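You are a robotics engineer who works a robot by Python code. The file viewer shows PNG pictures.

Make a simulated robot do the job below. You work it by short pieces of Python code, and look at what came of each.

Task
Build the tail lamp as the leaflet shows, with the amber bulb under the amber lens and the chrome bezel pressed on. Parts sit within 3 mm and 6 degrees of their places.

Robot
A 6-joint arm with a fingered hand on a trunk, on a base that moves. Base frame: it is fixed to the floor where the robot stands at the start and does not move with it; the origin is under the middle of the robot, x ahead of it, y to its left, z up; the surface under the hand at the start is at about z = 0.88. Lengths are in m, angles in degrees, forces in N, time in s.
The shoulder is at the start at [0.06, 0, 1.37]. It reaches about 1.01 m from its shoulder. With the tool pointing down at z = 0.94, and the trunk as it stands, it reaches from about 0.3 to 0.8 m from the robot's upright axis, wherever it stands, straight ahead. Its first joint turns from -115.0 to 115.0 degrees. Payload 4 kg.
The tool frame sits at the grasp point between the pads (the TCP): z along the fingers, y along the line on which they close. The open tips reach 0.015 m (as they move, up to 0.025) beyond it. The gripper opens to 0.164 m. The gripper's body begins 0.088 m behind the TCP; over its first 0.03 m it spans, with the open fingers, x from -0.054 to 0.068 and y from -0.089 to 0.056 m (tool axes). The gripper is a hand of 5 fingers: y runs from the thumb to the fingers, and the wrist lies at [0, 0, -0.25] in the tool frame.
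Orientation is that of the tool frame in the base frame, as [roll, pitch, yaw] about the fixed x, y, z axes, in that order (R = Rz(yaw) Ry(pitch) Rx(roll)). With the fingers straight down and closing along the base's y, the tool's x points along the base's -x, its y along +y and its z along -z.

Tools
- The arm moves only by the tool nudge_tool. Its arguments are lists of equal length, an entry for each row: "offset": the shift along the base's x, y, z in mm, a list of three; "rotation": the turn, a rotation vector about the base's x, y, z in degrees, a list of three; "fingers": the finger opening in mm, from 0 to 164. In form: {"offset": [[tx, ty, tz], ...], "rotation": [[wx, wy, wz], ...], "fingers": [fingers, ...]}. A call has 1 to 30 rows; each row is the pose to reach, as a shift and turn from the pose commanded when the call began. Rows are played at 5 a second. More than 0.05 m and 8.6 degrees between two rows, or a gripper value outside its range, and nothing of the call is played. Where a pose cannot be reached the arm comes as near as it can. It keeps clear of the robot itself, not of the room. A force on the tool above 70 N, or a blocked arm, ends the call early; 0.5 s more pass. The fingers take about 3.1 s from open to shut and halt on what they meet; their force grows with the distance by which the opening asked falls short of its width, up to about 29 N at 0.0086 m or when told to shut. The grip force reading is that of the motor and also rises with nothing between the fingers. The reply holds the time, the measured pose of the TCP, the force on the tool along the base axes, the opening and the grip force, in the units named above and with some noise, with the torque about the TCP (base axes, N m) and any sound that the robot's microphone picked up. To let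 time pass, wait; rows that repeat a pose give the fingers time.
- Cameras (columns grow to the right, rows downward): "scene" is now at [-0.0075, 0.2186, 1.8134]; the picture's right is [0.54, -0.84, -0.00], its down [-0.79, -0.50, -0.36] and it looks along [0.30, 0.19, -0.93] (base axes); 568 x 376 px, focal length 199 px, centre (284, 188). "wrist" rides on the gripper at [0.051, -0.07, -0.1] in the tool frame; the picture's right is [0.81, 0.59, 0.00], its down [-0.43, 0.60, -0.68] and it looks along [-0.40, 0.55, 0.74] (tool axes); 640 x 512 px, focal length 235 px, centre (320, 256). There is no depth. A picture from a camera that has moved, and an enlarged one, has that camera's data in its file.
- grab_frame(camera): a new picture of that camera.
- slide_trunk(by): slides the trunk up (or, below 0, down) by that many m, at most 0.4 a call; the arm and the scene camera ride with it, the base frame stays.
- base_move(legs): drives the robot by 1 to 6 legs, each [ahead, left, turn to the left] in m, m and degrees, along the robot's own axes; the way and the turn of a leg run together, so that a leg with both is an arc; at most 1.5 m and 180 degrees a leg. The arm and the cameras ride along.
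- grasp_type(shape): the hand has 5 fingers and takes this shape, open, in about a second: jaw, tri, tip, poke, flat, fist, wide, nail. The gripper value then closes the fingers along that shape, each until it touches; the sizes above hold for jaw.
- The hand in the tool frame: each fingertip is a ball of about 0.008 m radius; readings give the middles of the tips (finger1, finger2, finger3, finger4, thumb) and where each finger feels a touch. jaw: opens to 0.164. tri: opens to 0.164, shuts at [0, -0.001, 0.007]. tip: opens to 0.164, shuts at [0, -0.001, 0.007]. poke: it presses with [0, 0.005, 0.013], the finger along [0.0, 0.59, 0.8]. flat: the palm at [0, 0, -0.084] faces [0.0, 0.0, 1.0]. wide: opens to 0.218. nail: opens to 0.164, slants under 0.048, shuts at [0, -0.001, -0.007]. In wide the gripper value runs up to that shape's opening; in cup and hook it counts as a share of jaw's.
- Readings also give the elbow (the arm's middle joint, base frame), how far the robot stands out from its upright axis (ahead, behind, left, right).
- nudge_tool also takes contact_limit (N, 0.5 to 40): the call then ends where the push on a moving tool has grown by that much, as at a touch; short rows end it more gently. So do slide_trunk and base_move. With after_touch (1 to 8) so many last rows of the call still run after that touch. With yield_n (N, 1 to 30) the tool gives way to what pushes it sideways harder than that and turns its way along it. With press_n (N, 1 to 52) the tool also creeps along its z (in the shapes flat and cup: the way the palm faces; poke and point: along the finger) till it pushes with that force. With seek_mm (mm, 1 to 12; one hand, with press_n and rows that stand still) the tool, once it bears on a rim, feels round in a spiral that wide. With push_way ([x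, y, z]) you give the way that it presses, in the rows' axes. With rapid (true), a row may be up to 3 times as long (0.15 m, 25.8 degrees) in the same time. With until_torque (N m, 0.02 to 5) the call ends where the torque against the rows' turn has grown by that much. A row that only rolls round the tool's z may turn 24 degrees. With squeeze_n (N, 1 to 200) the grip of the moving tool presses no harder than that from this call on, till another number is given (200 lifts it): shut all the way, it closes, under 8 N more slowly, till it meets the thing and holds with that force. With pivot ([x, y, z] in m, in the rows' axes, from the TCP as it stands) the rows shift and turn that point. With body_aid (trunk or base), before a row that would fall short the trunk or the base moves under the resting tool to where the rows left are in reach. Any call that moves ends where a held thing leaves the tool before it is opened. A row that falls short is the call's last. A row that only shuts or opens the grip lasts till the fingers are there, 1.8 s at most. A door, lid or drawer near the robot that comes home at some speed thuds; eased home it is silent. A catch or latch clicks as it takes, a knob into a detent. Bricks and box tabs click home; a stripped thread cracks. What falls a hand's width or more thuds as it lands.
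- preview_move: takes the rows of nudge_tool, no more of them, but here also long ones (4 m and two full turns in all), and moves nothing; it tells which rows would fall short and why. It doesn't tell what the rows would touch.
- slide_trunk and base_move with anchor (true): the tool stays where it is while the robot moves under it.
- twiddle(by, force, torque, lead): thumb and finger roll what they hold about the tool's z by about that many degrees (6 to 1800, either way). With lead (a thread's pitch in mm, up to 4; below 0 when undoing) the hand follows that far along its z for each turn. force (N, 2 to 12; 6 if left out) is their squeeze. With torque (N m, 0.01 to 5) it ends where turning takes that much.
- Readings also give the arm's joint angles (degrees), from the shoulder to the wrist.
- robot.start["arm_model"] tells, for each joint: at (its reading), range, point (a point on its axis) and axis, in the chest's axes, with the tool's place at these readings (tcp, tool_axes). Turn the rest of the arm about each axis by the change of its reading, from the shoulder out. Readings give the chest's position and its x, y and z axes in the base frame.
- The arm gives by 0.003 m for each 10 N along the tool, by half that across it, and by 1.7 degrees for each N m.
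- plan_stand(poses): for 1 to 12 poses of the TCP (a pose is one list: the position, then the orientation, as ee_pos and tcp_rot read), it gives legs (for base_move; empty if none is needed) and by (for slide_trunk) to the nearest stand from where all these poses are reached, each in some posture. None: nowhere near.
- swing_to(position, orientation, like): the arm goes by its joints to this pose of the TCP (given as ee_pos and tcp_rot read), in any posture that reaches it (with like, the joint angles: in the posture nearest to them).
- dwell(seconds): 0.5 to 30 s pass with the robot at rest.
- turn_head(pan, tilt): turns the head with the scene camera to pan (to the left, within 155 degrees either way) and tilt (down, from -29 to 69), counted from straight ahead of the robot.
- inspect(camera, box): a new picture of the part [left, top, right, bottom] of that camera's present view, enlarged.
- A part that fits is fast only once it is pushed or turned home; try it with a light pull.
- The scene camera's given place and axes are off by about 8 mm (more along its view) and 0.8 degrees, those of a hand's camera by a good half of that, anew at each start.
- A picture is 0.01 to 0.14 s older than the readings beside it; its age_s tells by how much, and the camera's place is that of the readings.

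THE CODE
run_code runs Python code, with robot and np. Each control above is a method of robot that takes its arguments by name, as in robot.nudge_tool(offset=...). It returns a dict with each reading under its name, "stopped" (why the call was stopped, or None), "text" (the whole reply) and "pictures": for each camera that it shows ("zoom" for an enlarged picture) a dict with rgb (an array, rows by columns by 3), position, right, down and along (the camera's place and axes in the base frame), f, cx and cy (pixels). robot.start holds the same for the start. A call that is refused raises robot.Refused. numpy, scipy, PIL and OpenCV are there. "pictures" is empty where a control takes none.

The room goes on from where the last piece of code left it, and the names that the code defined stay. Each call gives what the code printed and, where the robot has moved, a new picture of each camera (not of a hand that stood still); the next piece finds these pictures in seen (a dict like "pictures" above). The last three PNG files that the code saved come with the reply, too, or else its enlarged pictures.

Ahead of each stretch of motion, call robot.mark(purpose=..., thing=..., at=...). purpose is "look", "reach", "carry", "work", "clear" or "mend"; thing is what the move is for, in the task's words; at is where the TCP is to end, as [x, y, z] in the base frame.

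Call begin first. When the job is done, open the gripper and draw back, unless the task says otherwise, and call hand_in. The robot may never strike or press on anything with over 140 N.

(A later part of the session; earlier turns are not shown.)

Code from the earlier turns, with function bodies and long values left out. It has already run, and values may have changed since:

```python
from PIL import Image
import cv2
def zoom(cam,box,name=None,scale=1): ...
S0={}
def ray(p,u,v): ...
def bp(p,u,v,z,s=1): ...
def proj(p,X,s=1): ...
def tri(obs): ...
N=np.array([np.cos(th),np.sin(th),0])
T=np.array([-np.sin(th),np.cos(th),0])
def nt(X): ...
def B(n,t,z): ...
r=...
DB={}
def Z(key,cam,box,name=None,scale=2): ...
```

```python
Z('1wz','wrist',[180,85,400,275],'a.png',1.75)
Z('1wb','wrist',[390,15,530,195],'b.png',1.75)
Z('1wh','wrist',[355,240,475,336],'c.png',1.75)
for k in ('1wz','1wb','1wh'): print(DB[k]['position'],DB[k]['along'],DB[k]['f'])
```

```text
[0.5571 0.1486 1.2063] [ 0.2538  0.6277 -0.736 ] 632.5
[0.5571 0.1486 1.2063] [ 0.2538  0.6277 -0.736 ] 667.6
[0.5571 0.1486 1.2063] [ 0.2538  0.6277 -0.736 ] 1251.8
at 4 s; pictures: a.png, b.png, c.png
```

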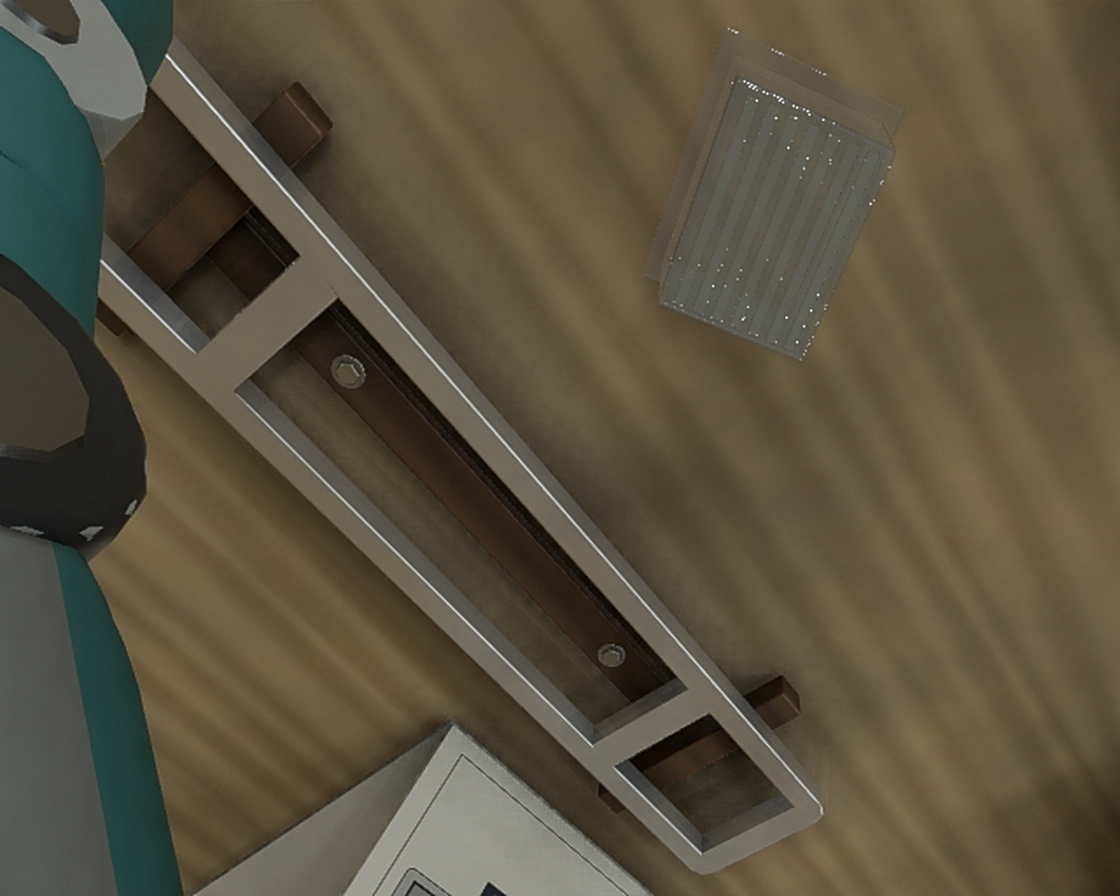

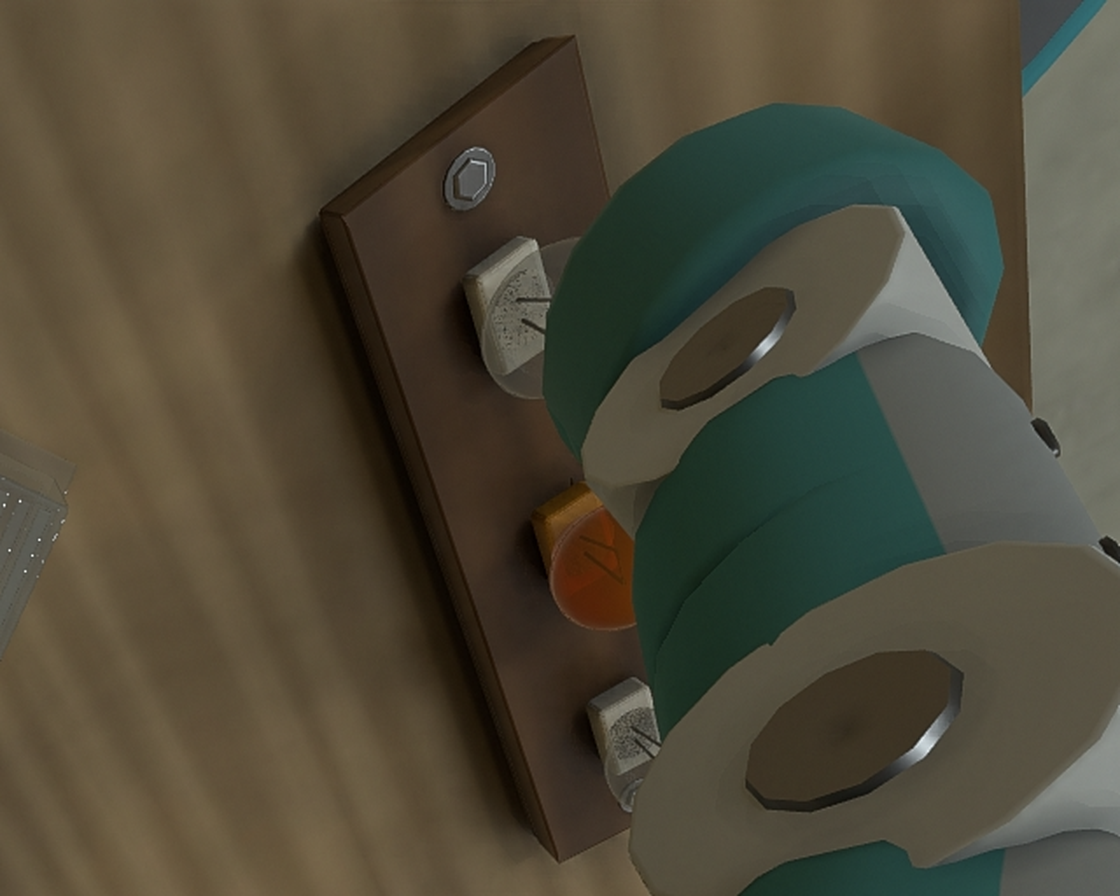

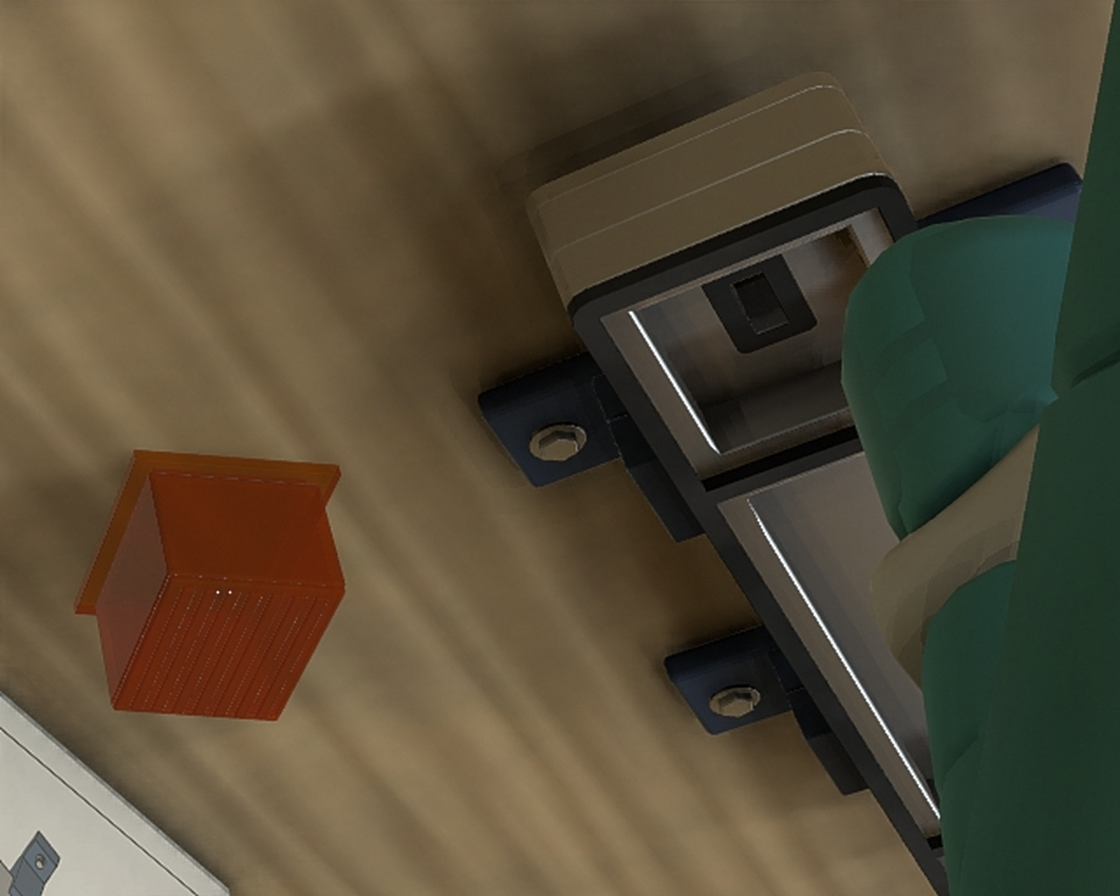

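```python
from scipy.optimize import least_squares
from scipy.spatial.transform import Rotation as Rot
OBS=[]
def add(key,s,**pts):
    global OBS
    OBS=[o for o in OBS if not(o[0]==key and o[1] in pts)]
    for n,(u,v) in pts.items(): OBS.append((key,n,u/s,v/s))
add('0h',2,sL=(214,328),sM=(548,422),sR=(891,518),boltNL=(322,547),boltNR=(680,650),AfL=(762,182),AfN=(850,307),AfR=(971,246),AtL=(779,127),AtF=(879,78),cLfl=(160,243),cLfr=(301,281),cMfl=(344,293),cMfr=(785,414),cRfl=(835,431),cRfr=(986,471))
add('1h',2,sL=(221,199),sM=(536,365),sR=(866,540),boltNL=(278,436),boltNR=(617,620),AfL=(779,155),AfN=(847,302),AfR=(981,265),AtL=(818,108),AtF=(930,80),AtR=(991,209),AtN=(877,240),cLfl=(188,102),cLfr=(319,170),cMfl=(363,192),cMfr=(782,411),cRfl=(834,439),cRfr=(980,515))
add('1wh',1.75,sR=(759,303),AfR=(135,451),AfN=(339,465),AtR=(170,575),AtN=(344,590),AtL=(277,720),AtF=(113,709),cRfr=(630,311),cRfl=(719,453),cMfr=(750,501))
add('0w',1.5,AfR=(712,508),AfN=(777,505),AtF=(719,584),AtL=(772,582),zsR=(366,325),zsL=(502,405),hsR=(760,117),b3=(806,177),b2=(864,230),lf=(418,441),zRfr=(229,303),zLfl=(565,484),RfNR=(128,310),RfNL=(198,338),RtFR=(31,479),RtFL=(84,495))
add('0bez',2,zsL=(333,477),zsR=(651,561),zLfl=(138,347),zLfr=(279,382),zLnl=(112,437),zLnr=(254,473),zMfl=(310,391),zMfr=(723,499),zMnl=(287,483),zMnr=(700,592),zRfl=(756,509),zRfr=(905,548),zRnl=(736,603),zRnr=(886,642),lf=(397,347),RfNR=(993,462),RfNL=(863,445),RtFR=(1018,77),RtFL=(915,65))
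add('1z',2,zsL=(349,314),zsR=(692,487),zLfl=(168,131),zLfr=(315,204),zLnl=(121,223),zLnr=(272,297),zMfl=(349,221),zMnl=(305,315),zMfr=(795,440),zMnr=(755,540),zRfl=(833,459),zRfr=(999,540),zRnl=(794,559),zRnr=(961,642),lf=(442,183),RfNL=(951,405),RfNR=(1101,457))
add('1wz',1.75,zsR=(348,371),zsL=(611,655),zRnl=(300,257),zRfl=(197,353),zMnr=(339,298),zMfr=(234,391),zMnl=(687,688),zMfl=(594,744),zLnr=(710,714),zLfr=(614,765),zLnl=(793,806),zLfl=(702,853),lf=(453,722),CfN=(903,110),CfR=(727,28),CtL=(802,361),CtF=(659,303),CtN=(896,153))
add('0bulbs',2,b1=(314,424),b2=(512,483),b3=(711,540),hsL=(212,441),hsR=(777,607),CfL=(746,165),CfN=(820,353),CfR=(986,313),CtL=(793,123),CtF=(930,90),CtR=(999,253),CtN=(858,287))
add('1b',2,b1=(312,324),b2=(504,432),b3=(705,541),hsL=(186,304),hsR=(742,614),CfL=(767,137),CfN=(816,351),CfR=(999,348),CtL=(846,115),CtF=(997,114),CtR=(1046,300),CtN=(892,302))
add('1wb',1.75,hsR=(470,179))
add('0wbulb',1.5,hsR=(282,251),b3=(404,409),b2=(557,548))
CAL={'scene':np.zeros(6),'wrist':np.zeros(6)}
def axes(p):
    R=np.stack([p['right'],p['down'],p['along']],1); U,_,Vt=np.linalg.svd(R); return U@Vt
def fix(p,cal=None,extra=None):
    c=(cal or CAL)[p['cam']]; R=axes(p)
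    R2=R@Rot.from_rotvec(c[3:]).as_matrix(); pos=p['position']+R@c[:3]
    if extra is not None:
        pos=pos+extra[:3]; R2=Rot.from_rotvec(extra[3:]).as_matrix()@R2
    q=dict(p); q.update(position=pos,right=R2[:,0],down=R2[:,1],along=R2[:,2]); return q
PTS={};EX={}
def grp(k):
    import re
    return re.match(r'\d+',k).group()+DB[k]['cam'][0]
def bundle(cons=None,verbose=True,sp=0.0004,sr=0.0008):
    global CAL,PTS,EX
    from collections import Counter
    cnt={}
    for k,n,u,v in OBS: cnt.setdefault(n,set()).add(grp(k))
    names=[n for n in cnt if len(cnt[n])>=2]
    obs=[o for o in OBS if o[1] in names]
    keys=sorted({o[0] for o in obs}); G=sorted({grp(k) for k in keys})
    X0=[PTS[n] if n in PTS else tri([(fix(DB[k]),u,v,1) for k,m,u,v in obs if m==n])[0] for n in names]
    x0=np.concatenate([CAL['scene'],CAL['wrist'],np.zeros(6*len(G)),np.ravel(X0)])
    idx={n:i for i,n in enumerate(names)}
    by={k:([idx[o[1]] for o in obs if o[0]==k],np.array([o[2:] for o in obs if o[0]==k])) for k in keys}
    def f(x,split=False):
        cal={'scene':x[:6],'wrist':x[6:12]};E=x[12:12+6*len(G)].reshape(-1,6);X=x[12+6*len(G):].reshape(-1,3)
        R=[]
        for k in keys:
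            q=fix(DB[k],cal,E[G.index(grp(k))]);i,uv=by[k]
            R.append(((proj(q,X[i])-uv)/0.8).ravel())
        if split: return R
        R+= [x[:3]/[.005,.005,.009],x[3:6]/.009,x[6:9]/[.003,.003,.005],x[9:12]/.005,(E/np.array([sp]*3+[sr]*3)).ravel()]
        if cons: R.append(np.array(cons({n:X[i] for n,i in idx.items()})))
        return np.concatenate(R)
    s=least_squares(f,x0,loss='soft_l1',f_scale=2,x_scale=0.001)
    x=s.x;CAL={'scene':x[:6],'wrist':x[6:12]};EX={g:e for g,e in zip(G,x[12:12+6*len(G)].reshape(-1,6))}
    X=x[12+6*len(G):].reshape(-1,3);PTS={n:X[i] for n,i in idx.items()}
    C=np.linalg.inv(s.jac.T@s.jac);sd=np.sqrt(np.diag(C))
    SD={n:sd[12+6*len(G):].reshape(-1,3)[i] for n,i in idx.items()}
    if verbose:
        for c,o in (('scene',0),('wrist',6)): print(c,CAL[c][:3]*1000,np.degrees(CAL[c][3:]),'sd',sd[o:o+3]*1000,np.degrees(sd[o+3:o+6]))
        for k,R in zip(keys,f(x,True)):
            R=R.reshape(-1,2)*0.8;e=np.linalg.norm(R,axis=1)
            print(k,'rms %.2f'%np.sqrt((e**2).mean()),[(names[i],np.round(rr,1).tolist()) for i,rr,ee in zip(by[k][0],R,e) if ee>2])
    return SD
def cons(P):
    R=[]
    for g in (['sL','sM','sR'],[n for n in P if n[0]=='z' and n[1]!='s'],[n for n in P if n[0]=='c'],[n for n in P if n[:2] in('Af','Cf','Rf')],[n for n in P if n[:2] in('At','Ct','Rt')],['b1','b2','b3'],['hsL','hsR'],['zsL','zsR'],[n for n in P if n[:4]=='bolt'],[n for n in P if n[0]=='g']):
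        if len(g)>1:
            z=np.array([P[n][2] for n in g]);R+=list((z-z.mean())/(0.001 if g[0][1] in 'ft' else 0.0003))
    return R
SD=bundle(cons)
for n in sorted(PTS): print(n,PTS[n],nt(PTS[n])*1000,np.round(SD[n]*1000,1))
```

```text
scene [-7.786  -7.786  14.1432] [ 0.1591 -0.3535  0.8524] sd [2.3026 3.0267 4.3726] [0.1448 0.1239 0.1747]
wrist [-0.0701 -0.0896 -1.5865] [-0.0922 -0.3511 -0.0964] sd [2.8397 2.7775 4.4272] [0.1067 0.1551 0.157 ]
0bez rms 0.53 []
0bulbs rms 0.59 []
0h rms 0.55 []
0w rms 0.83 [('zLfl', [-0.5, 2.2])]
0wbulb rms 0.29 []
1b rms 0.50 []
1h rms 0.55 []
1wb rms 0.14 []
1wh rms 0.47 []
1wz rms 0.57 []
1z rms 0.43 []
AfL [0.5933 0.6202 0.8885] [728.1533 454.446  888.4608] [3.4 3.8 4.4]
AfN [0.5656 0.5675 0.8881] [688.2054 410.2277 888.1102] [3.2 3.6 4.3]
AfR [0.6075 0.5451 0.8883] [723.345  378.115  888.3287] [3.3 3.7 4.3]
AtF [0.6302 0.5961 0.9192] [757.9121 422.0137 919.1985] [3.3 3.8 4.3]
AtL [0.5956 0.6147 0.9193] [728.9995 448.5339 919.3262] [3.3 3.8 4.3]
AtN [0.5715 0.5699 0.9189] [694.5261 411.1211 918.8817] [3.2 3.7 4.2]
AtR [0.6058 0.551  0.9187] [723.0981 384.2561 918.7253] [3.2 3.7 4.2]
CfL [0.5758 0.2638 0.8882] [623.1011 113.3621 888.2484] [3.2 3.4 4.4]
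CfN [0.5341 0.2208 0.8884] [572.0861  81.9932 888.4453] [3.1 3.3 4.2]
CfR [0.5683 0.1882 0.8894] [597.2113  41.9522 889.387 ] [3.2 3.4 4.3]
CtF [0.6034 0.2308 0.9189] [641.7325  74.585  918.8995] [3.2 3.5 4.2]
CtL [0.5751 0.2579 0.9189] [620.9418 107.8688 918.8943] [3.1 3.4 4.2]
CtN [0.5399 0.2213 0.9188] [577.8203  81.0577 918.838 ] [3.1 3.3 4.2]
CtR [0.5682 0.1941 0.919 ] [598.4879  47.713  919.0232] [3.2 3.4 4.3]
RfNL [0.789  0.1764 0.888 ] [808.0948 -23.955  888.0366] [3.8 3.9 4.3]
RfNR [0.8061 0.1321 0.889 ] [813.7562 -71.151  888.953 ] [3.9 4.  4.3]
RtFL [0.9348 0.2287 0.9185] [962.2872  -9.2489 918.5363] [4.3 4.3 4.3]
RtFR [0.9487 0.1932 0.9192] [967.0432 -47.1316 919.1808] [4.4 4.4 4.3]
b1 [0.4231 0.3227 0.9323] [489.6691 208.1561 932.3149] [2.8 3.1 4.2]
b2 [0.4347 0.2722 0.9322] [488.5165 156.4029 932.1977] [2.8 3.1 4.2]
b3 [0.4469 0.222  0.9323] [487.863  104.7476 932.3478] [2.9 3.1 4.2]
boltNL [0.3909 0.6621 0.8979] [542.3    545.0768 897.9135] [3.3 3.7 5.4]
boltNR [0.4194 0.5425 0.8979] [540.4455 422.0894 897.9115] [3.3 3.4 5.4]
cLfl [0.4417 0.7551 0.9344] [614.5712 622.6305 934.3812] [3.1 3.7 4.2]
cLfr [0.4533 0.7076 0.9344] [614.0294 573.6722 934.3749] [3.  3.6 4.2]
cMfl [0.457  0.6925 0.9344] [613.8885 558.1864 934.4017] [3.  3.6 4.2]
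cMfr [0.4911 0.5474 0.9346] [611.0777 409.116  934.6285] [3.  3.4 4.2]
cRfl [0.4953 0.5303 0.9343] [610.8939 391.4939 934.2922] [3.  3.4 4.2]
cRfr [0.507  0.4823 0.9342] [610.4461 342.1225 934.2433] [3.  3.4 4.2]
hsL [0.4173 0.3461 0.9064] [489.8047 232.2746 906.3543] [2.8 3.1 4.2]
hsR [0.4522 0.1989 0.9063] [487.3005  81.086  906.342 ] [2.9 3.1 4.2]
lf [0.7371 0.3449 0.8898] [799.4934 152.1278 889.8347] [3.6 3.9 4.4]
sL [0.4291 0.727  0.9232] [595.3987 598.474  923.1793] [3.  3.6 4.2]
sM [0.4558 0.6146 0.9232] [593.5087 482.9569 923.1766] [3.  3.5 4.2]
sR [0.4824 0.5025 0.9232] [591.5858 367.7797 923.1651] [2.9 3.4 4.2]
zLfl [0.6707 0.4239 0.9094] [754.6547 245.0836 909.4478] [3.4 3.7 4.2]
zLfr [0.6834 0.3719 0.9094] [754.0823 191.6173 909.4462] [3.4 3.7 4.3]
zLnl [0.6305 0.4138 0.9095] [713.2134 245.2108 909.4526] [3.3 3.6 4.2]
zLnr [0.6431 0.3621 0.9097] [712.6342 192.0345 909.6636] [3.3 3.6 4.3]
zMfl [0.6858 0.3603 0.9095] [753.5338 179.7413 909.5131] [3.4 3.7 4.3]
zMfr [0.7218 0.2113 0.9094] [751.6063  26.4957 909.4337] [3.6 3.8 4.3]
zMnl [0.6459 0.3499 0.9094] [712.3114 179.5468 909.4497] [3.3 3.6 4.2]
zMnr [0.6811 0.2018 0.9095] [709.8658  27.2892 909.4591] [3.4 3.7 4.3]
zRfl [0.7243 0.1992 0.9095] [751.0805  14.1379 909.4525] [3.6 3.8 4.3]
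zRfr [0.7371 0.147  0.9095] [750.613  -39.5849 909.496 ] [3.6 3.8 4.2]
zRnl [0.6843 0.1896 0.9095] [709.8713  14.6678 909.4632] [3.5 3.7 4.3]
zRnr [0.6968 0.1375 0.9095] [709.1878 -38.8328 909.4874] [3.6 3.7 4.3]
zsL [0.6695 0.3387 0.8926] [732.4349 162.7911 892.6465] [3.4 3.7 4.3]
zsR [0.6969 0.2224 0.8927] [730.2967  43.3975 892.6733] [3.5 3.7 4.3]
at 4 s; pictures: none, as the robot has not moved
```

```python
LOG=[]
def show(r,full=False):
    LOG.append(r)
    ks=['t','stopped','ee_pos','tcp_rot','wrist_force','ft_torque','width','grasp_force','fingertips','joint angles']
    if full: print(r['text']); return r
    skip=('elbow','trunk travel','robot x','stands out','chest','head pan','shape')
    print('\n'.join(l for l in r['text'].split('\n') if not l.startswith(skip)))
    return r
def Rtool(psi,lean=None):
    R=Rot.from_euler('z',psi,degrees=True)*Rot.from_matrix(np.diag([-1.,1,-1]))
    return R
CMD={'p':np.array(r['ee_pos']),'R':Rot.from_euler('xyz',r['tcp_rot'],degrees=True),'f':164.}
def ease(n):
    s=np.arange(1,n+1)/n
    return 0.5*s+0.5*(1-np.cos(np.pi*s))/2
def rows_to(p,R=None,f=None,n=None,via=None,step=0.035,astep=7.0):
    p=np.array(p,float);R=CMD['R'] if R is None else R;f=CMD['f'] if f is None else f
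    rv=(R*CMD['R'].inv()).as_rotvec(degrees=True)
    ctrl=[CMD['p']]+[np.array(v,float) for v in (via or [])]+[p]
    from scipy.special import comb
    u=np.linspace(0,1,400)[:,None];m=len(ctrl)-1
    cur=sum(comb(m,i)*u**i*(1-u)**(m-i)*c for i,c in enumerate(ctrl))
    L=np.r_[0,np.cumsum(np.linalg.norm(np.diff(cur,axis=0),axis=1))]
    if n is None: n=int(max(1,np.ceil(L[-1]/step),np.ceil(np.linalg.norm(rv)/astep*1.08)))
    s=ease(n)
    P=np.stack([np.interp(s*L[-1],L,cur[:,i]) for i in range(3)],1) if L[-1]>1e-9 else np.tile(p,(n,1))
    return dict(offset=((P-CMD['p'])*1000).round(3).tolist(),rotation=(s[:,None]*rv).round(4).tolist(),fingers=[float(round(CMD['f']+(f-CMD['f'])*min(1,(i+1)/max(1,n-1)),2)) for i in range(n)])
def play(rows,quiet=False,**kw):
    r=robot.nudge_tool(**rows,**kw)
    if r['stopped'] or 'press_n' in kw:
        CMD['p']=np.array(r['ee_pos'])
        if r['stopped'] and np.abs(rows['rotation']).max()>0.01: CMD['R']=Rot.from_euler('xyz',r['tcp_rot'],degrees=True)
    else:
        CMD['p']=CMD['p']+np.array(rows['offset'][-1])/1000
        CMD['R']=Rot.from_rotvec(rows['rotation'][-1],degrees=True)*CMD['R']
    CMD['f']=rows['fingers'][-1]
    if quiet: LOG.append(r)
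    else: show(r); print('cmd',CMD['p'],'meas-cmd mm',(np.array(r['ee_pos'])-CMD['p'])*1000)
    return r
def go(p,R=None,f=None,n=None,via=None,step=0.035,**kw): return play(rows_to(p,R,f,n,via,step),**kw)
PSI=13.4-90
tgt=PTS['b2']+[0,0,0.007+0.062]
rows=rows_to(tgt,Rtool(PSI),52)
print(len(rows['offset']),robot.preview_move(**rows)['text'])
robot.mark(purpose="reach",thing="amber bulb",at=list(PTS['b2']+[0,0,0.007]))
show(robot.grasp_type(shape="tri"))
r=play(rows)
```

```text
14 every row is in reach
fingertips at the last pose, as now bent (base frame): [[0.386, 0.349, 0.994], [0.492, 0.341, 0.995], [0.516, 0.238, 0.994], [0.425, 0.183, 0.994], [0.345, 0.252, 0.994]]
t: 4.5
ee_pos: [0.5906, 0.2287, 1.1057]
tcp_rot: [-179.9, 0.0, -166.0]
wrist_force: [-0.3, 0.0, -0.1]
ft_torque: [-0.01, 0.02, -0.03]
width: 0.1641
grasp_force: 0.1
fingertips: [[0.1077, -0.0348, -0.0064], [0.0532, 0.0724, 0.0071], [-0.0526, 0.0729, 0.0067], [-0.1077, -0.0353, -0.0061], [0.0, -0.0902, 0.0069]]
joint angles: [9.2, 16.5, 0.0, 119.0, -0.1, 44.6, -99.2]
t: 8.4
ee_pos: [0.4327, 0.2727, 1.0023]
tcp_rot: [-180.0, 0.3, 103.2]
wrist_force: [-0.9, 0.1, 0.5]
ft_torque: [-0.01, 0.04, -0.04]
width: 0.0518
grasp_force: 0.1
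fingertips: [[0.11, -0.0345, -0.0086], [0.0196, 0.0264, 0.0056], [-0.0205, 0.0264, 0.0061], [-0.1099, -0.0348, -0.0078], [-0.0006, -0.0343, 0.0068]]
joint angles: [-1.5, 15.0, 0.0, 145.5, -0.4, 19.7, 2.6]
joints allow a turn about the tool's z of: [170.0, -170.0]
cmd [0.4347 0.2722 1.0012] meas-cmd mm [-2.049  0.48   1.102]
at 8 s; pictures: scene, wrist
```

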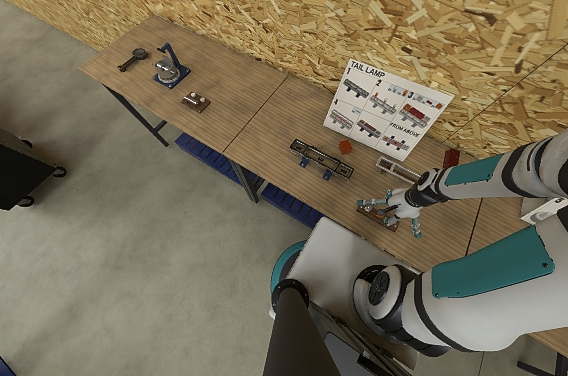

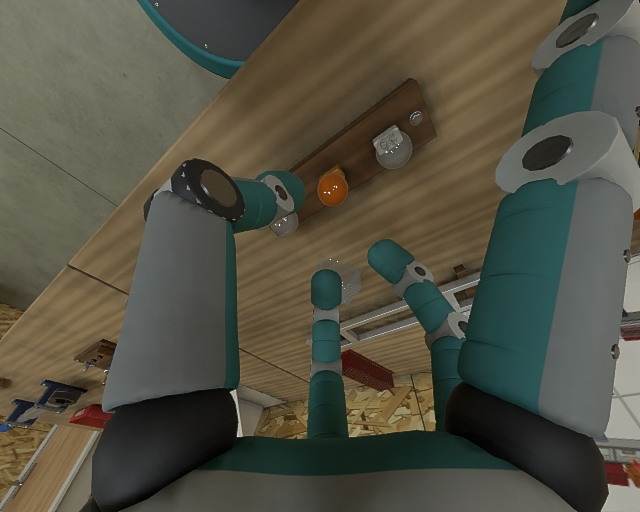

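```python
Z('2wb','wrist',[255,70,455,240],'a.png',1.75)
Z('2wz','wrist',[300,235,500,395],'b.png',1.75)
Z('2s','scene',[348,180,432,240],'c.png',2)
for i in range(3):
    g=robot.grab_frame(camera='wrist'); print(g.get('ee_pos'),g.get('t'),g['pictures']['wrist']['position'],g['pictures']['wrist']['along'])
print(g.keys())
```

```text
None None [0.3517 0.3062 1.1024] [ 0.6237 -0.2663 -0.7349]
None None [0.3517 0.3062 1.1024] [ 0.6237 -0.2663 -0.7349]
None None [0.3517 0.3062 1.1024] [ 0.6237 -0.2663 -0.7349]
dict_keys(['stopped', 'text', 'taken', 'pictures'])
at 8 s; pictures: a.png, b.png, c.png
```

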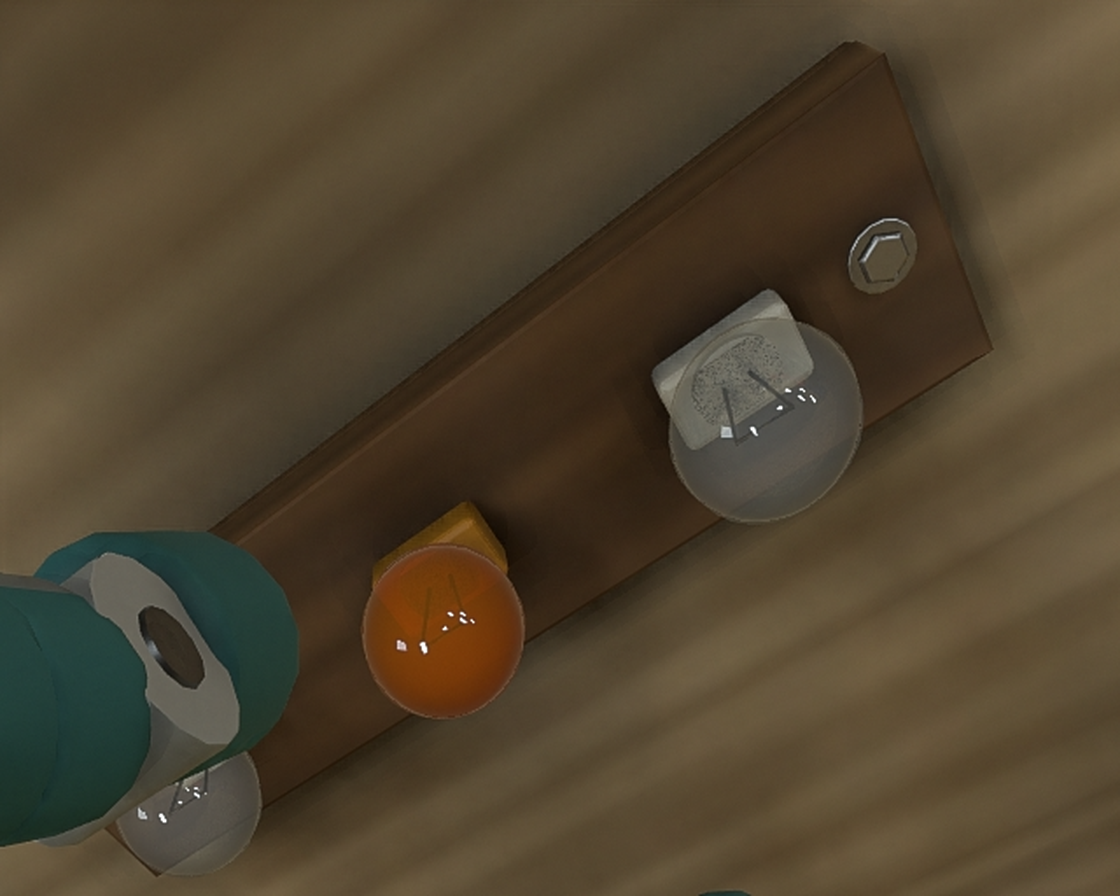

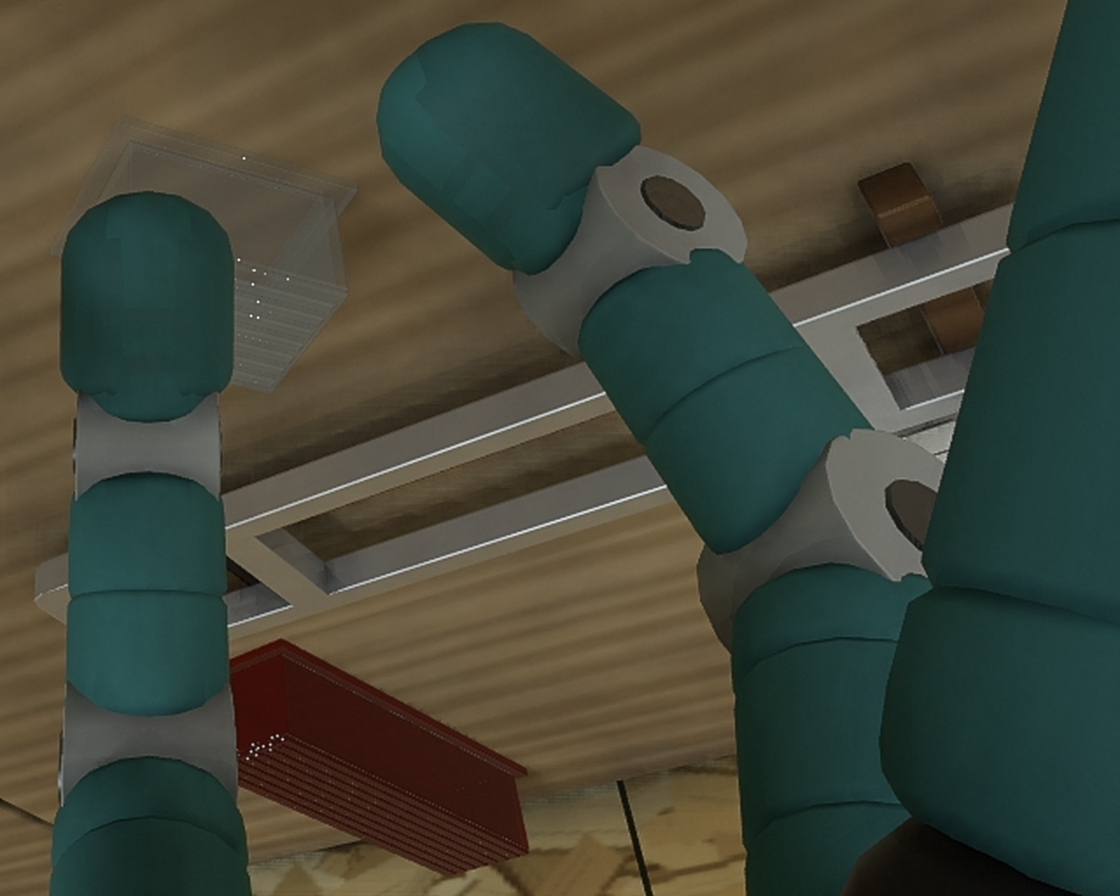

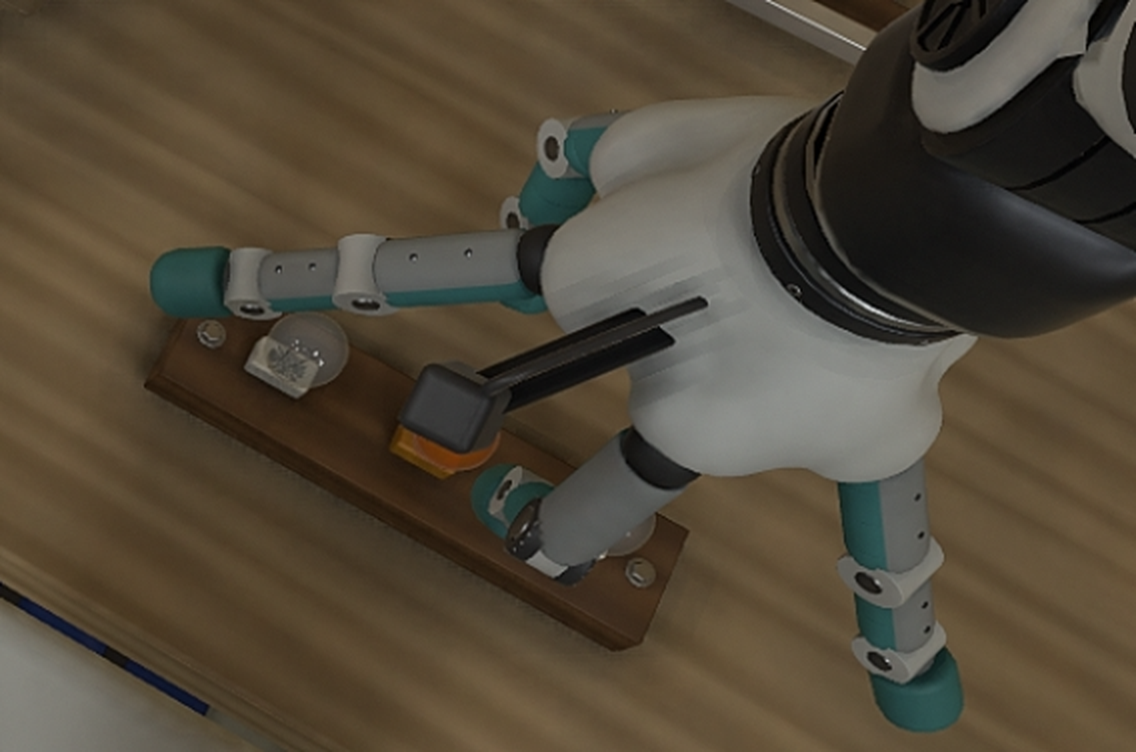

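```python
add('2wb',1.75,b1=(765.5,420),b2=(443.5,631.5),hsL=(884,258),hNL=(886,55),hFL=(993,349),hFR=(157,876))
add('2wz',1.75,CfN=(121,118),CfL=(357,189),CtL=(347,295),CtF=(273,391),zLnr=(857,326),zLfr=(901,409),zMnr=(254,537),zMfr=(329,594),zRfl=(292,606),RfNL=(282,639),RfFL=(527,770),RtFL=(528,852))
add('1b',2,hFL=(189,221),hFR=(806,560))
add('0bulbs',2,hFL=(203,364),hFR=(828,544))
add('1wb',1.75,hFR=(342,217),hNR=(576,36),hFL=(560,861))
add('0wbulb',1.5,hFR=(153,298),hNR=(358,141),hNL=(819,602))
add('0bez',2,RfFL=(873,109))
add('1z',2,RfFL=(1020,33))
add('2s',2,hsL=(211,333),hsR=(640,573),b1=(309,351),hFR=(690,531))
SD=bundle(cons)
for n in sorted(PTS):
    if n[0] in 'bhs' or n in('AfN','CfN','AtN','zLfl','cLfl'): print(n,PTS[n],nt(PTS[n])*1000,np.round(SD[n]*1000,1))
print({g:np.round(np.r_[e[:3]*1000,np.degrees(e[3:])],2) for g,e in EX.items()})
def cam(k): return fix(DB[k],CAL,EX.get(grp(k)))
q=cam('2wb');d=PTS['b2']-q['position']
print('globe dia',163/1.75/q['f']*(d@q['along']))
print('tool in cam',(DB['2wb']['position']-np.array(r['ee_pos']))@Rot.from_euler('xyz',r['tcp_rot'],degrees=True).as_matrix())
```

```text
scene [ -8.3795 -10.0677  17.1826] [ 0.2182 -0.3634  0.7327] sd [1.3491 2.1859 3.9669] [0.1031 0.0858 0.1085]
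wrist [-3.0404  1.7498  3.1219] [-0.1398 -0.1714 -0.1983] sd [0.6565 2.5864 2.8402] [0.0781 0.0873 0.0996]
0bez rms 0.60 []
0bulbs rms 0.61 []
0h rms 0.56 []
0w rms 0.84 [('zLfl', [-0.6, 2.2])]
0wbulb rms 0.67 []
1b rms 0.72 []
1h rms 0.55 []
1wb rms 0.98 []
1wh rms 0.47 []
1wz rms 0.50 []
1z rms 0.47 []
2s rms 0.58 []
2wb rms 0.53 []
2wz rms 0.63 []
AfN [0.5685 0.5716 0.8858] [692.0864 413.4825 885.7989] [0.8 0.9 3.9]
AtN [0.5744 0.5741 0.9166] [698.4368 414.3938 916.5862] [0.8 1.  3.9]
CfN [0.5381 0.2244 0.8857] [576.8747  84.5768 885.6703] [0.6 0.5 3.9]
b1 [0.4261 0.3262 0.9296] [493.4184 210.8416 929.5688] [0.6 0.5 3.9]
b2 [0.4382 0.2758 0.9293] [492.7698 159.0375 929.3369] [0.5 0.5 3.8]
b3 [0.4506 0.2254 0.9295] [492.2901 107.136  929.5089] [0.5 0.5 3.8]
boltNL [0.3937 0.6661 0.8951] [545.9923 548.244  895.0904] [1.8 1.7 5.1]
boltNR [0.4225 0.5464 0.8951] [544.3819 425.0726 895.0884] [1.8 1.2 5.1]
cLfl [0.4442 0.7592 0.932 ] [617.9602 625.9266 932.0261] [1.1 1.3 3.9]
hFL [0.4397 0.3628 0.9028] [515.7322 242.9772 902.8279] [0.6 0.5 3.9]
hFR [0.4792 0.199  0.903 ] [513.494   74.5003 902.9503] [0.5 0.5 3.8]
hNL [0.3977 0.3528 0.903 ] [472.5618 243.6623 902.9996] [0.6 0.6 3.9]
hNR [0.4367 0.1887 0.9014] [469.7727  74.9705 901.4343] [0.6 0.6 3.8]
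hsL [0.4212 0.3496 0.9031] [494.5028 234.7023 903.0895] [0.6 0.5 3.9]
hsR [0.456  0.2023 0.9033] [491.8175  83.4562 903.2604] [0.5 0.5 3.8]
sL [0.4317 0.731  0.9208] [598.8301 601.7075 920.7888] [1.1 1.2 3.9]
sM [0.4586 0.6185 0.9208] [597.1704 486.0652 920.7857] [1.  1.  3.9]
sR [0.4855 0.5064 0.9208] [595.4845 370.772  920.7786] [0.7 0.8 3.9]
zLfl [0.6743 0.4281 0.907 ] [759.1118 248.2563 907.0029] [0.7 0.7 3.9]
{'0s': array([-0.04,  0.04, -0.  ,  0.03,  0.04,  0.02]), '0w': array([ 0.16, -0.07,  0.14, -0.01, -0.01, -0.04]), '1s': array([-0.02,  0.03, -0.05, -0.01, -0.02, -0.02]), '1w': array([-0.17,  0.05, -0.24, -0.01,  0.  ,  0.01]), '2s': array([ 0.08,  0.01,  0.04, -0.  , -0.02,  0.  ]), '2w': array([-0.  , -0.06,  0.1 ,  0.01, -0.01,  0.03])}
globe dia 0.024510172031559297
tool in cam [ 0.0506 -0.0712 -0.1004]
at 8 s; pictures: none, as the robot has not moved
```

```python
def toolpose(r): return np.array(r['ee_pos']),Rot.from_euler('xyz',r['tcp_rot'],degrees=True).as_matrix()
def sph(q,C,rad,s=1,n=60):
    d=C-q['position'];D=np.linalg.norm(d);e=d/D
    a=np.cross(e,[0.3,0.1,1]);a/=np.linalg.norm(a);b=np.cross(e,a)
    t=np.linspace(0,2*np.pi,n)[:,None];rr=rad*np.sqrt(1-(rad/D)**2)
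    return proj(q,C-e*rad**2/D+rr*(np.cos(t)*a+np.sin(t)*b),s)
def canvas(p,s): 
    im=Image.fromarray(p['rgb']);return np.array(im.resize((int(im.width*s),int(im.height*s)),Image.LANCZOS))
def poly(im,uv,col=(255,255,0),closed=True):
    cv2.polylines(im,[np.round((np.asarray(uv)-0.5)*16).astype(np.int32)],closed,col,1,cv2.LINE_AA,4)
p,R=toolpose(r)
Z('2wf','wrist',[235,150,445,320])
for key,fn,s in (('2wf','a.png',1.75),('2s','b.png',2)):
    q=cam(key);im=canvas(q,s)
    for t in r['fingertips']:
        C=p+R@np.array(t); poly(im,sph(q,C,0.008,s)); poly(im,sph(q,C,0.0005,s))
    Image.fromarray(im).save(fn)
p0,R0=toolpose(robot.start);q=cam('0hand') if '0s' in EX else None
im=canvas(q,2)
for t in robot.start['fingertips']:
    C=p0+R0@np.array(t); poly(im,sph(q,C,0.008,2)); poly(im,sph(q,C,0.0005,2))
Image.fromarray(im).save('c.png')
```

```text
at 8 s; pictures: a.png, b.png, c.png
```

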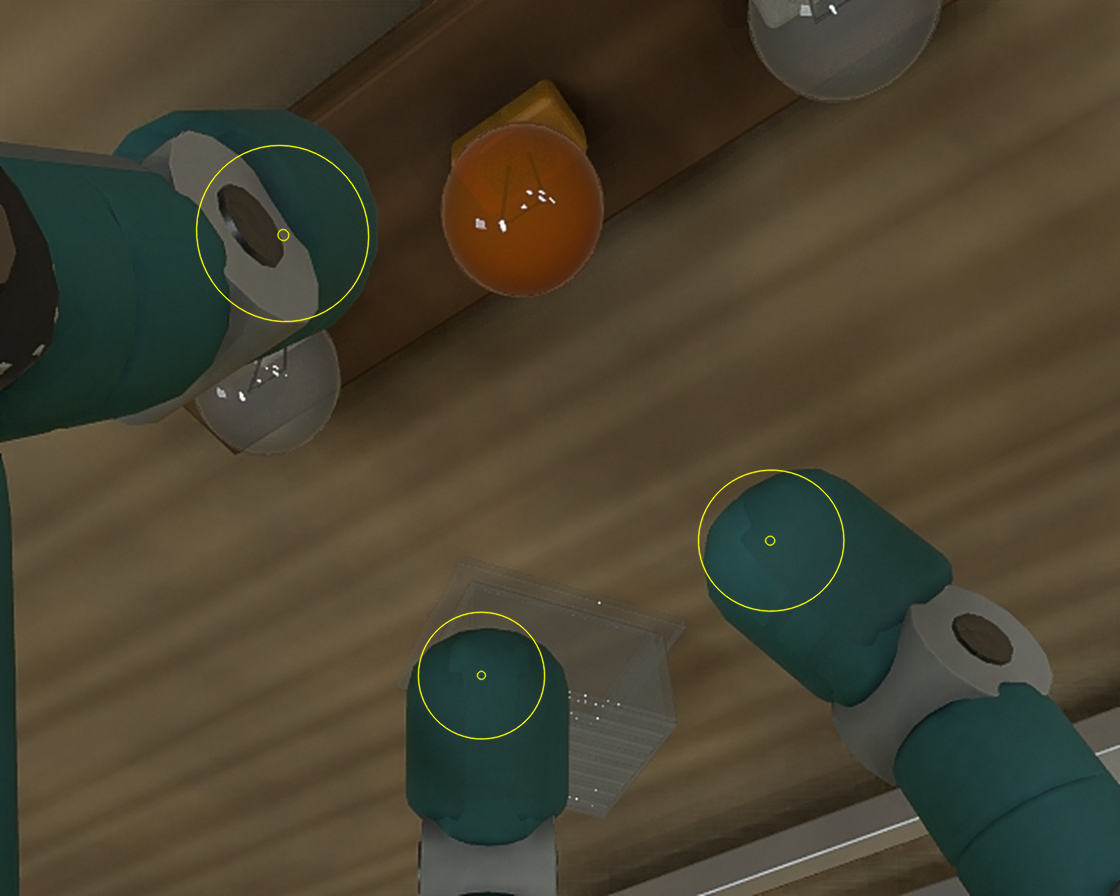

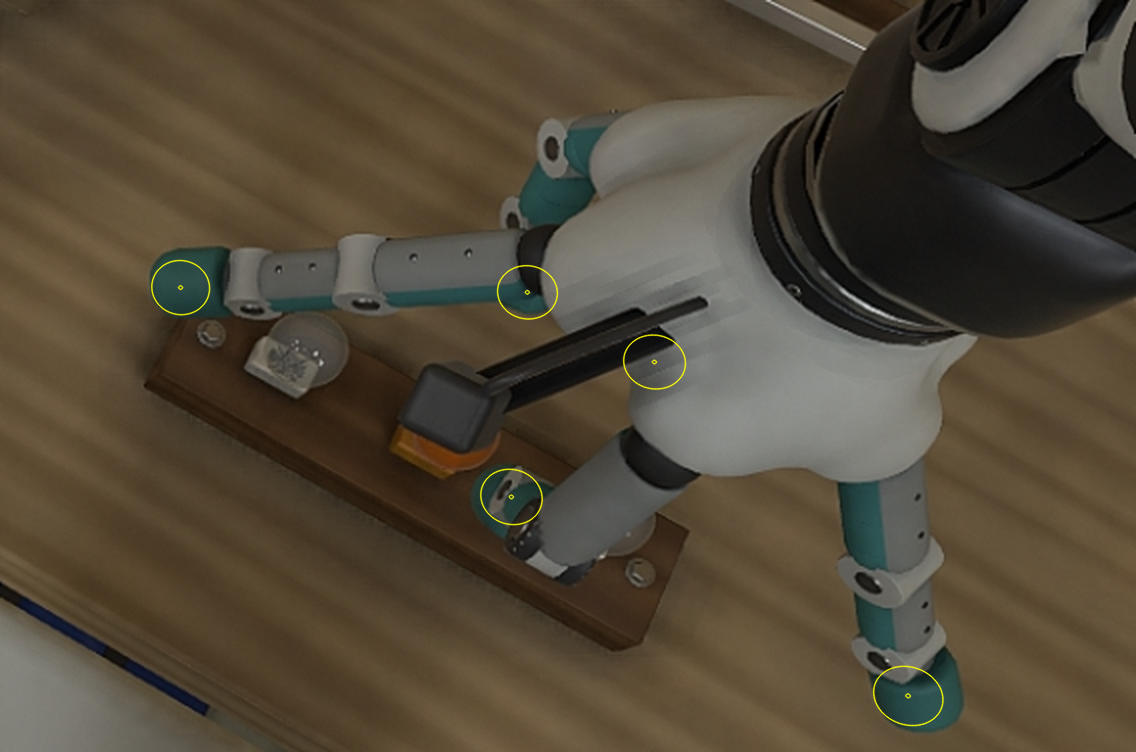

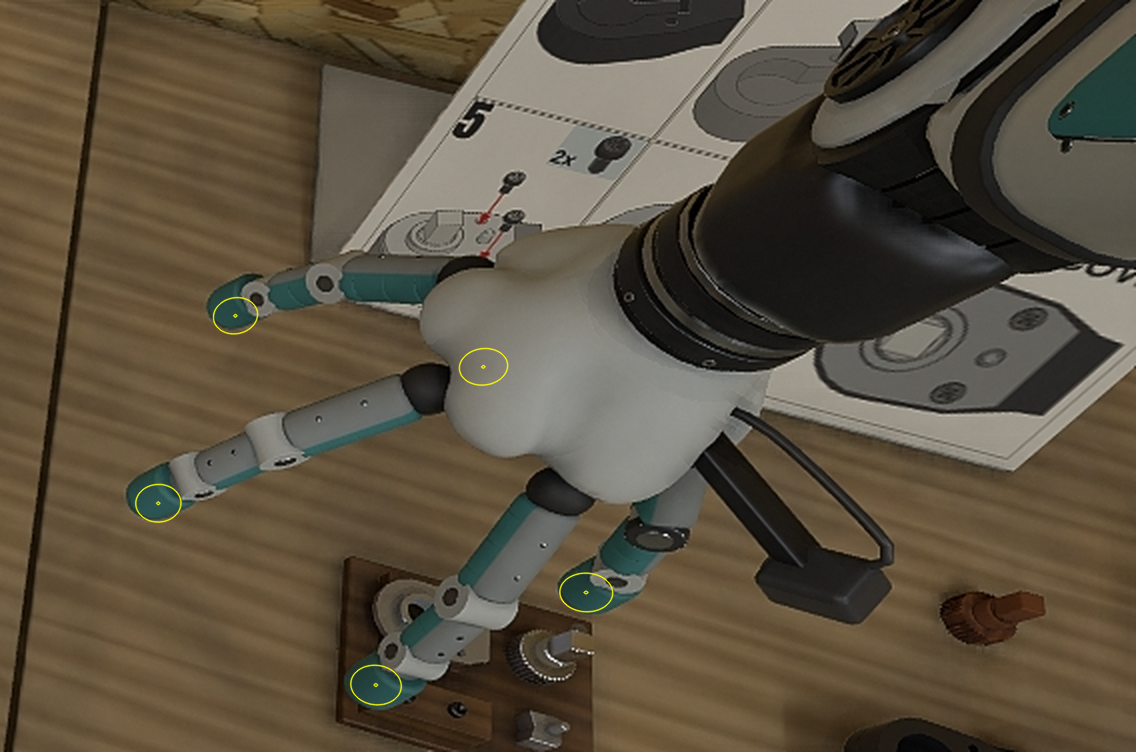

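```python
print(r['pictures'].keys())
for rr in LOG+[robot.start]:
    if 'wrist' in rr['pictures']:
        p,R=toolpose(rr);w=rr['pictures']['wrist']
        print(rr['t'],(w['position']-p)@R, R.T@axes(w), w['position'])
print(seen['wrist']['position'] if 'wrist' in seen else None)
for k in ('0w','1wz','2wb'): print(k,DB[k]['position'],axes(DB[k]).T.ravel())
print(r['text'])
```

```text
dict_keys([])
0.0 [ 0.0515 -0.0681 -0.1003] [[ 0.8094 -0.4315 -0.3983]
 [ 0.5872  0.5952  0.5486]
 [ 0.0003 -0.6779  0.7351]] [ 0.4523 -0.1401  1.2856]
[0.3517 0.3062 1.1024]
0w [ 0.4523 -0.1401  1.2856] [-0.8094  0.5872  0.0011  0.4327  0.5952  0.6772  0.397   0.5486 -0.7358]
1wz [0.5571 0.1486 1.2063] [-0.9267  0.3758  0.0009  0.2772  0.6817  0.6771  0.2538  0.6277 -0.7359]
2wb [0.3517 0.3062 1.1024] [ 0.3876  0.9218 -0.0051  0.6788 -0.2817  0.6781  0.6237 -0.2663 -0.7349]
t: 8.4
ee_pos: [0.4327, 0.2727, 1.0023]
tcp_rot: [-180.0, 0.3, 103.2]
wrist_force: [-0.9, 0.1, 0.5]
ft_torque: [-0.01, 0.04, -0.04]
width: 0.0518
grasp_force: 0.1
shape: tri
fingertips: [[0.11, -0.0345, -0.0086], [0.0196, 0.0264, 0.0056], [-0.0205, 0.0264, 0.0061], [-0.1099, -0.0348, -0.0078], [-0.0006, -0.0343, 0.0068]]
joint angles: [-1.5, 15.0, 0.0, 145.5, -0.4, 19.7, 2.6]
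elbow: [0.2664, 0.2261, 1.6197]
joints allow a turn about the tool's z of: [170.0, -170.0]
trunk travel left (down, up): [-0.818, 0.172]
robot x, y, heading: [0.0843, 0.1758, 13.9]
stands out: [0.427, 0.343, 0.308, 0.308]
chest position: [0.0849, 0.1781, 1.2899]
chest axes: [[0.9704, 0.2413, -0.0008], [-0.2413, 0.9704, -0.0009], [0.0005, 0.0011, 1.0]]
head pan, tilt: [32.5, 68.8]
at 8 s; pictures: none, as the robot has not moved
```

```python
a36=np.radians(36);tl=np.radians(42.63)
RC=np.stack([[np.cos(a36),np.sin(a36),0],[-np.sin(a36)*np.cos(tl),np.cos(a36)*np.cos(tl),-np.sin(tl)],[-np.sin(a36)*np.sin(tl),np.cos(a36)*np.sin(tl),np.cos(tl)]],1)
CC=np.array([0.0511,-0.0703,-0.1002])
def tool_of(w):
    R=axes(w)@RC.T; return w['position']-R@CC,R
def sync(verbose=True):
    w=robot.grab_frame(camera='wrist')['pictures']['wrist'];p,R=tool_of(w)
    if verbose: print('true',p,Rot.from_matrix(R).as_euler('xyz',degrees=True),'true-cmd mm',(p-CMD['p'])*1000,(Rot.from_matrix(R)*CMD['R'].inv()).as_rotvec(degrees=True))
    CMD['p']=p;CMD['R']=Rot.from_matrix(R)
    return p,R
def join(*parts):
    return {k:sum((p[k] for p in parts),[]) for k in parts[0]}
def hold(rows,f,n=1):
    return dict(offset=[rows['offset'][-1]]*n,rotation=[rows['rotation'][-1]]*n,fingers=[float(f)]*n)
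sync()
tgt=np.r_[PTS['b2'][:2],0.934]
robot.mark(purpose="reach",thing="amber bulb",at=list(tgt))
rows=rows_to(tgt,Rtool(PSI),40,n=5,via=[tgt+[0,0,0.04]])
r=play(rows)
sync()
Z('3wb','wrist',[235,150,445,320],'a.png',1.75)
```

```text
true [0.4317 0.272  1.0023] [-179.8826    0.2757  103.1963] true-cmd mm [-3.0297 -0.2384  1.1053] [-0.2953  0.0508 -0.2039]
t: 9.9
ee_pos: [0.4386, 0.2768, 0.9323]
tcp_rot: [179.9, -0.1, 103.2]
wrist_force: [0.5, 0.4, 0.3]
ft_torque: [-0.02, 0.0, -0.02]
width: 0.0399
grasp_force: 0.0
fingertips: [[0.112, -0.0358, -0.0096], [0.0164, 0.023, 0.0073], [-0.0158, 0.0225, 0.0074], [-0.1102, -0.0351, -0.0083], [-0.0001, -0.0266, 0.0057]]
joint angles: [-1.8, 29.5, 0.0, 141.8, 0.6, 8.4, 1.9]
joints allow a turn about the tool's z of: [170.0, -170.0]
cmd [0.4382 0.2758 0.934 ] meas-cmd mm [ 0.3807  0.9764 -1.7003]
true [0.4373 0.2777 0.9327] [179.8452   0.0542 103.2706] true-cmd mm [-0.8815  1.8482 -1.2615] [-0.0171 -0.1631 -0.1294]
at 10 s; pictures: scene, wrist, a.png
```

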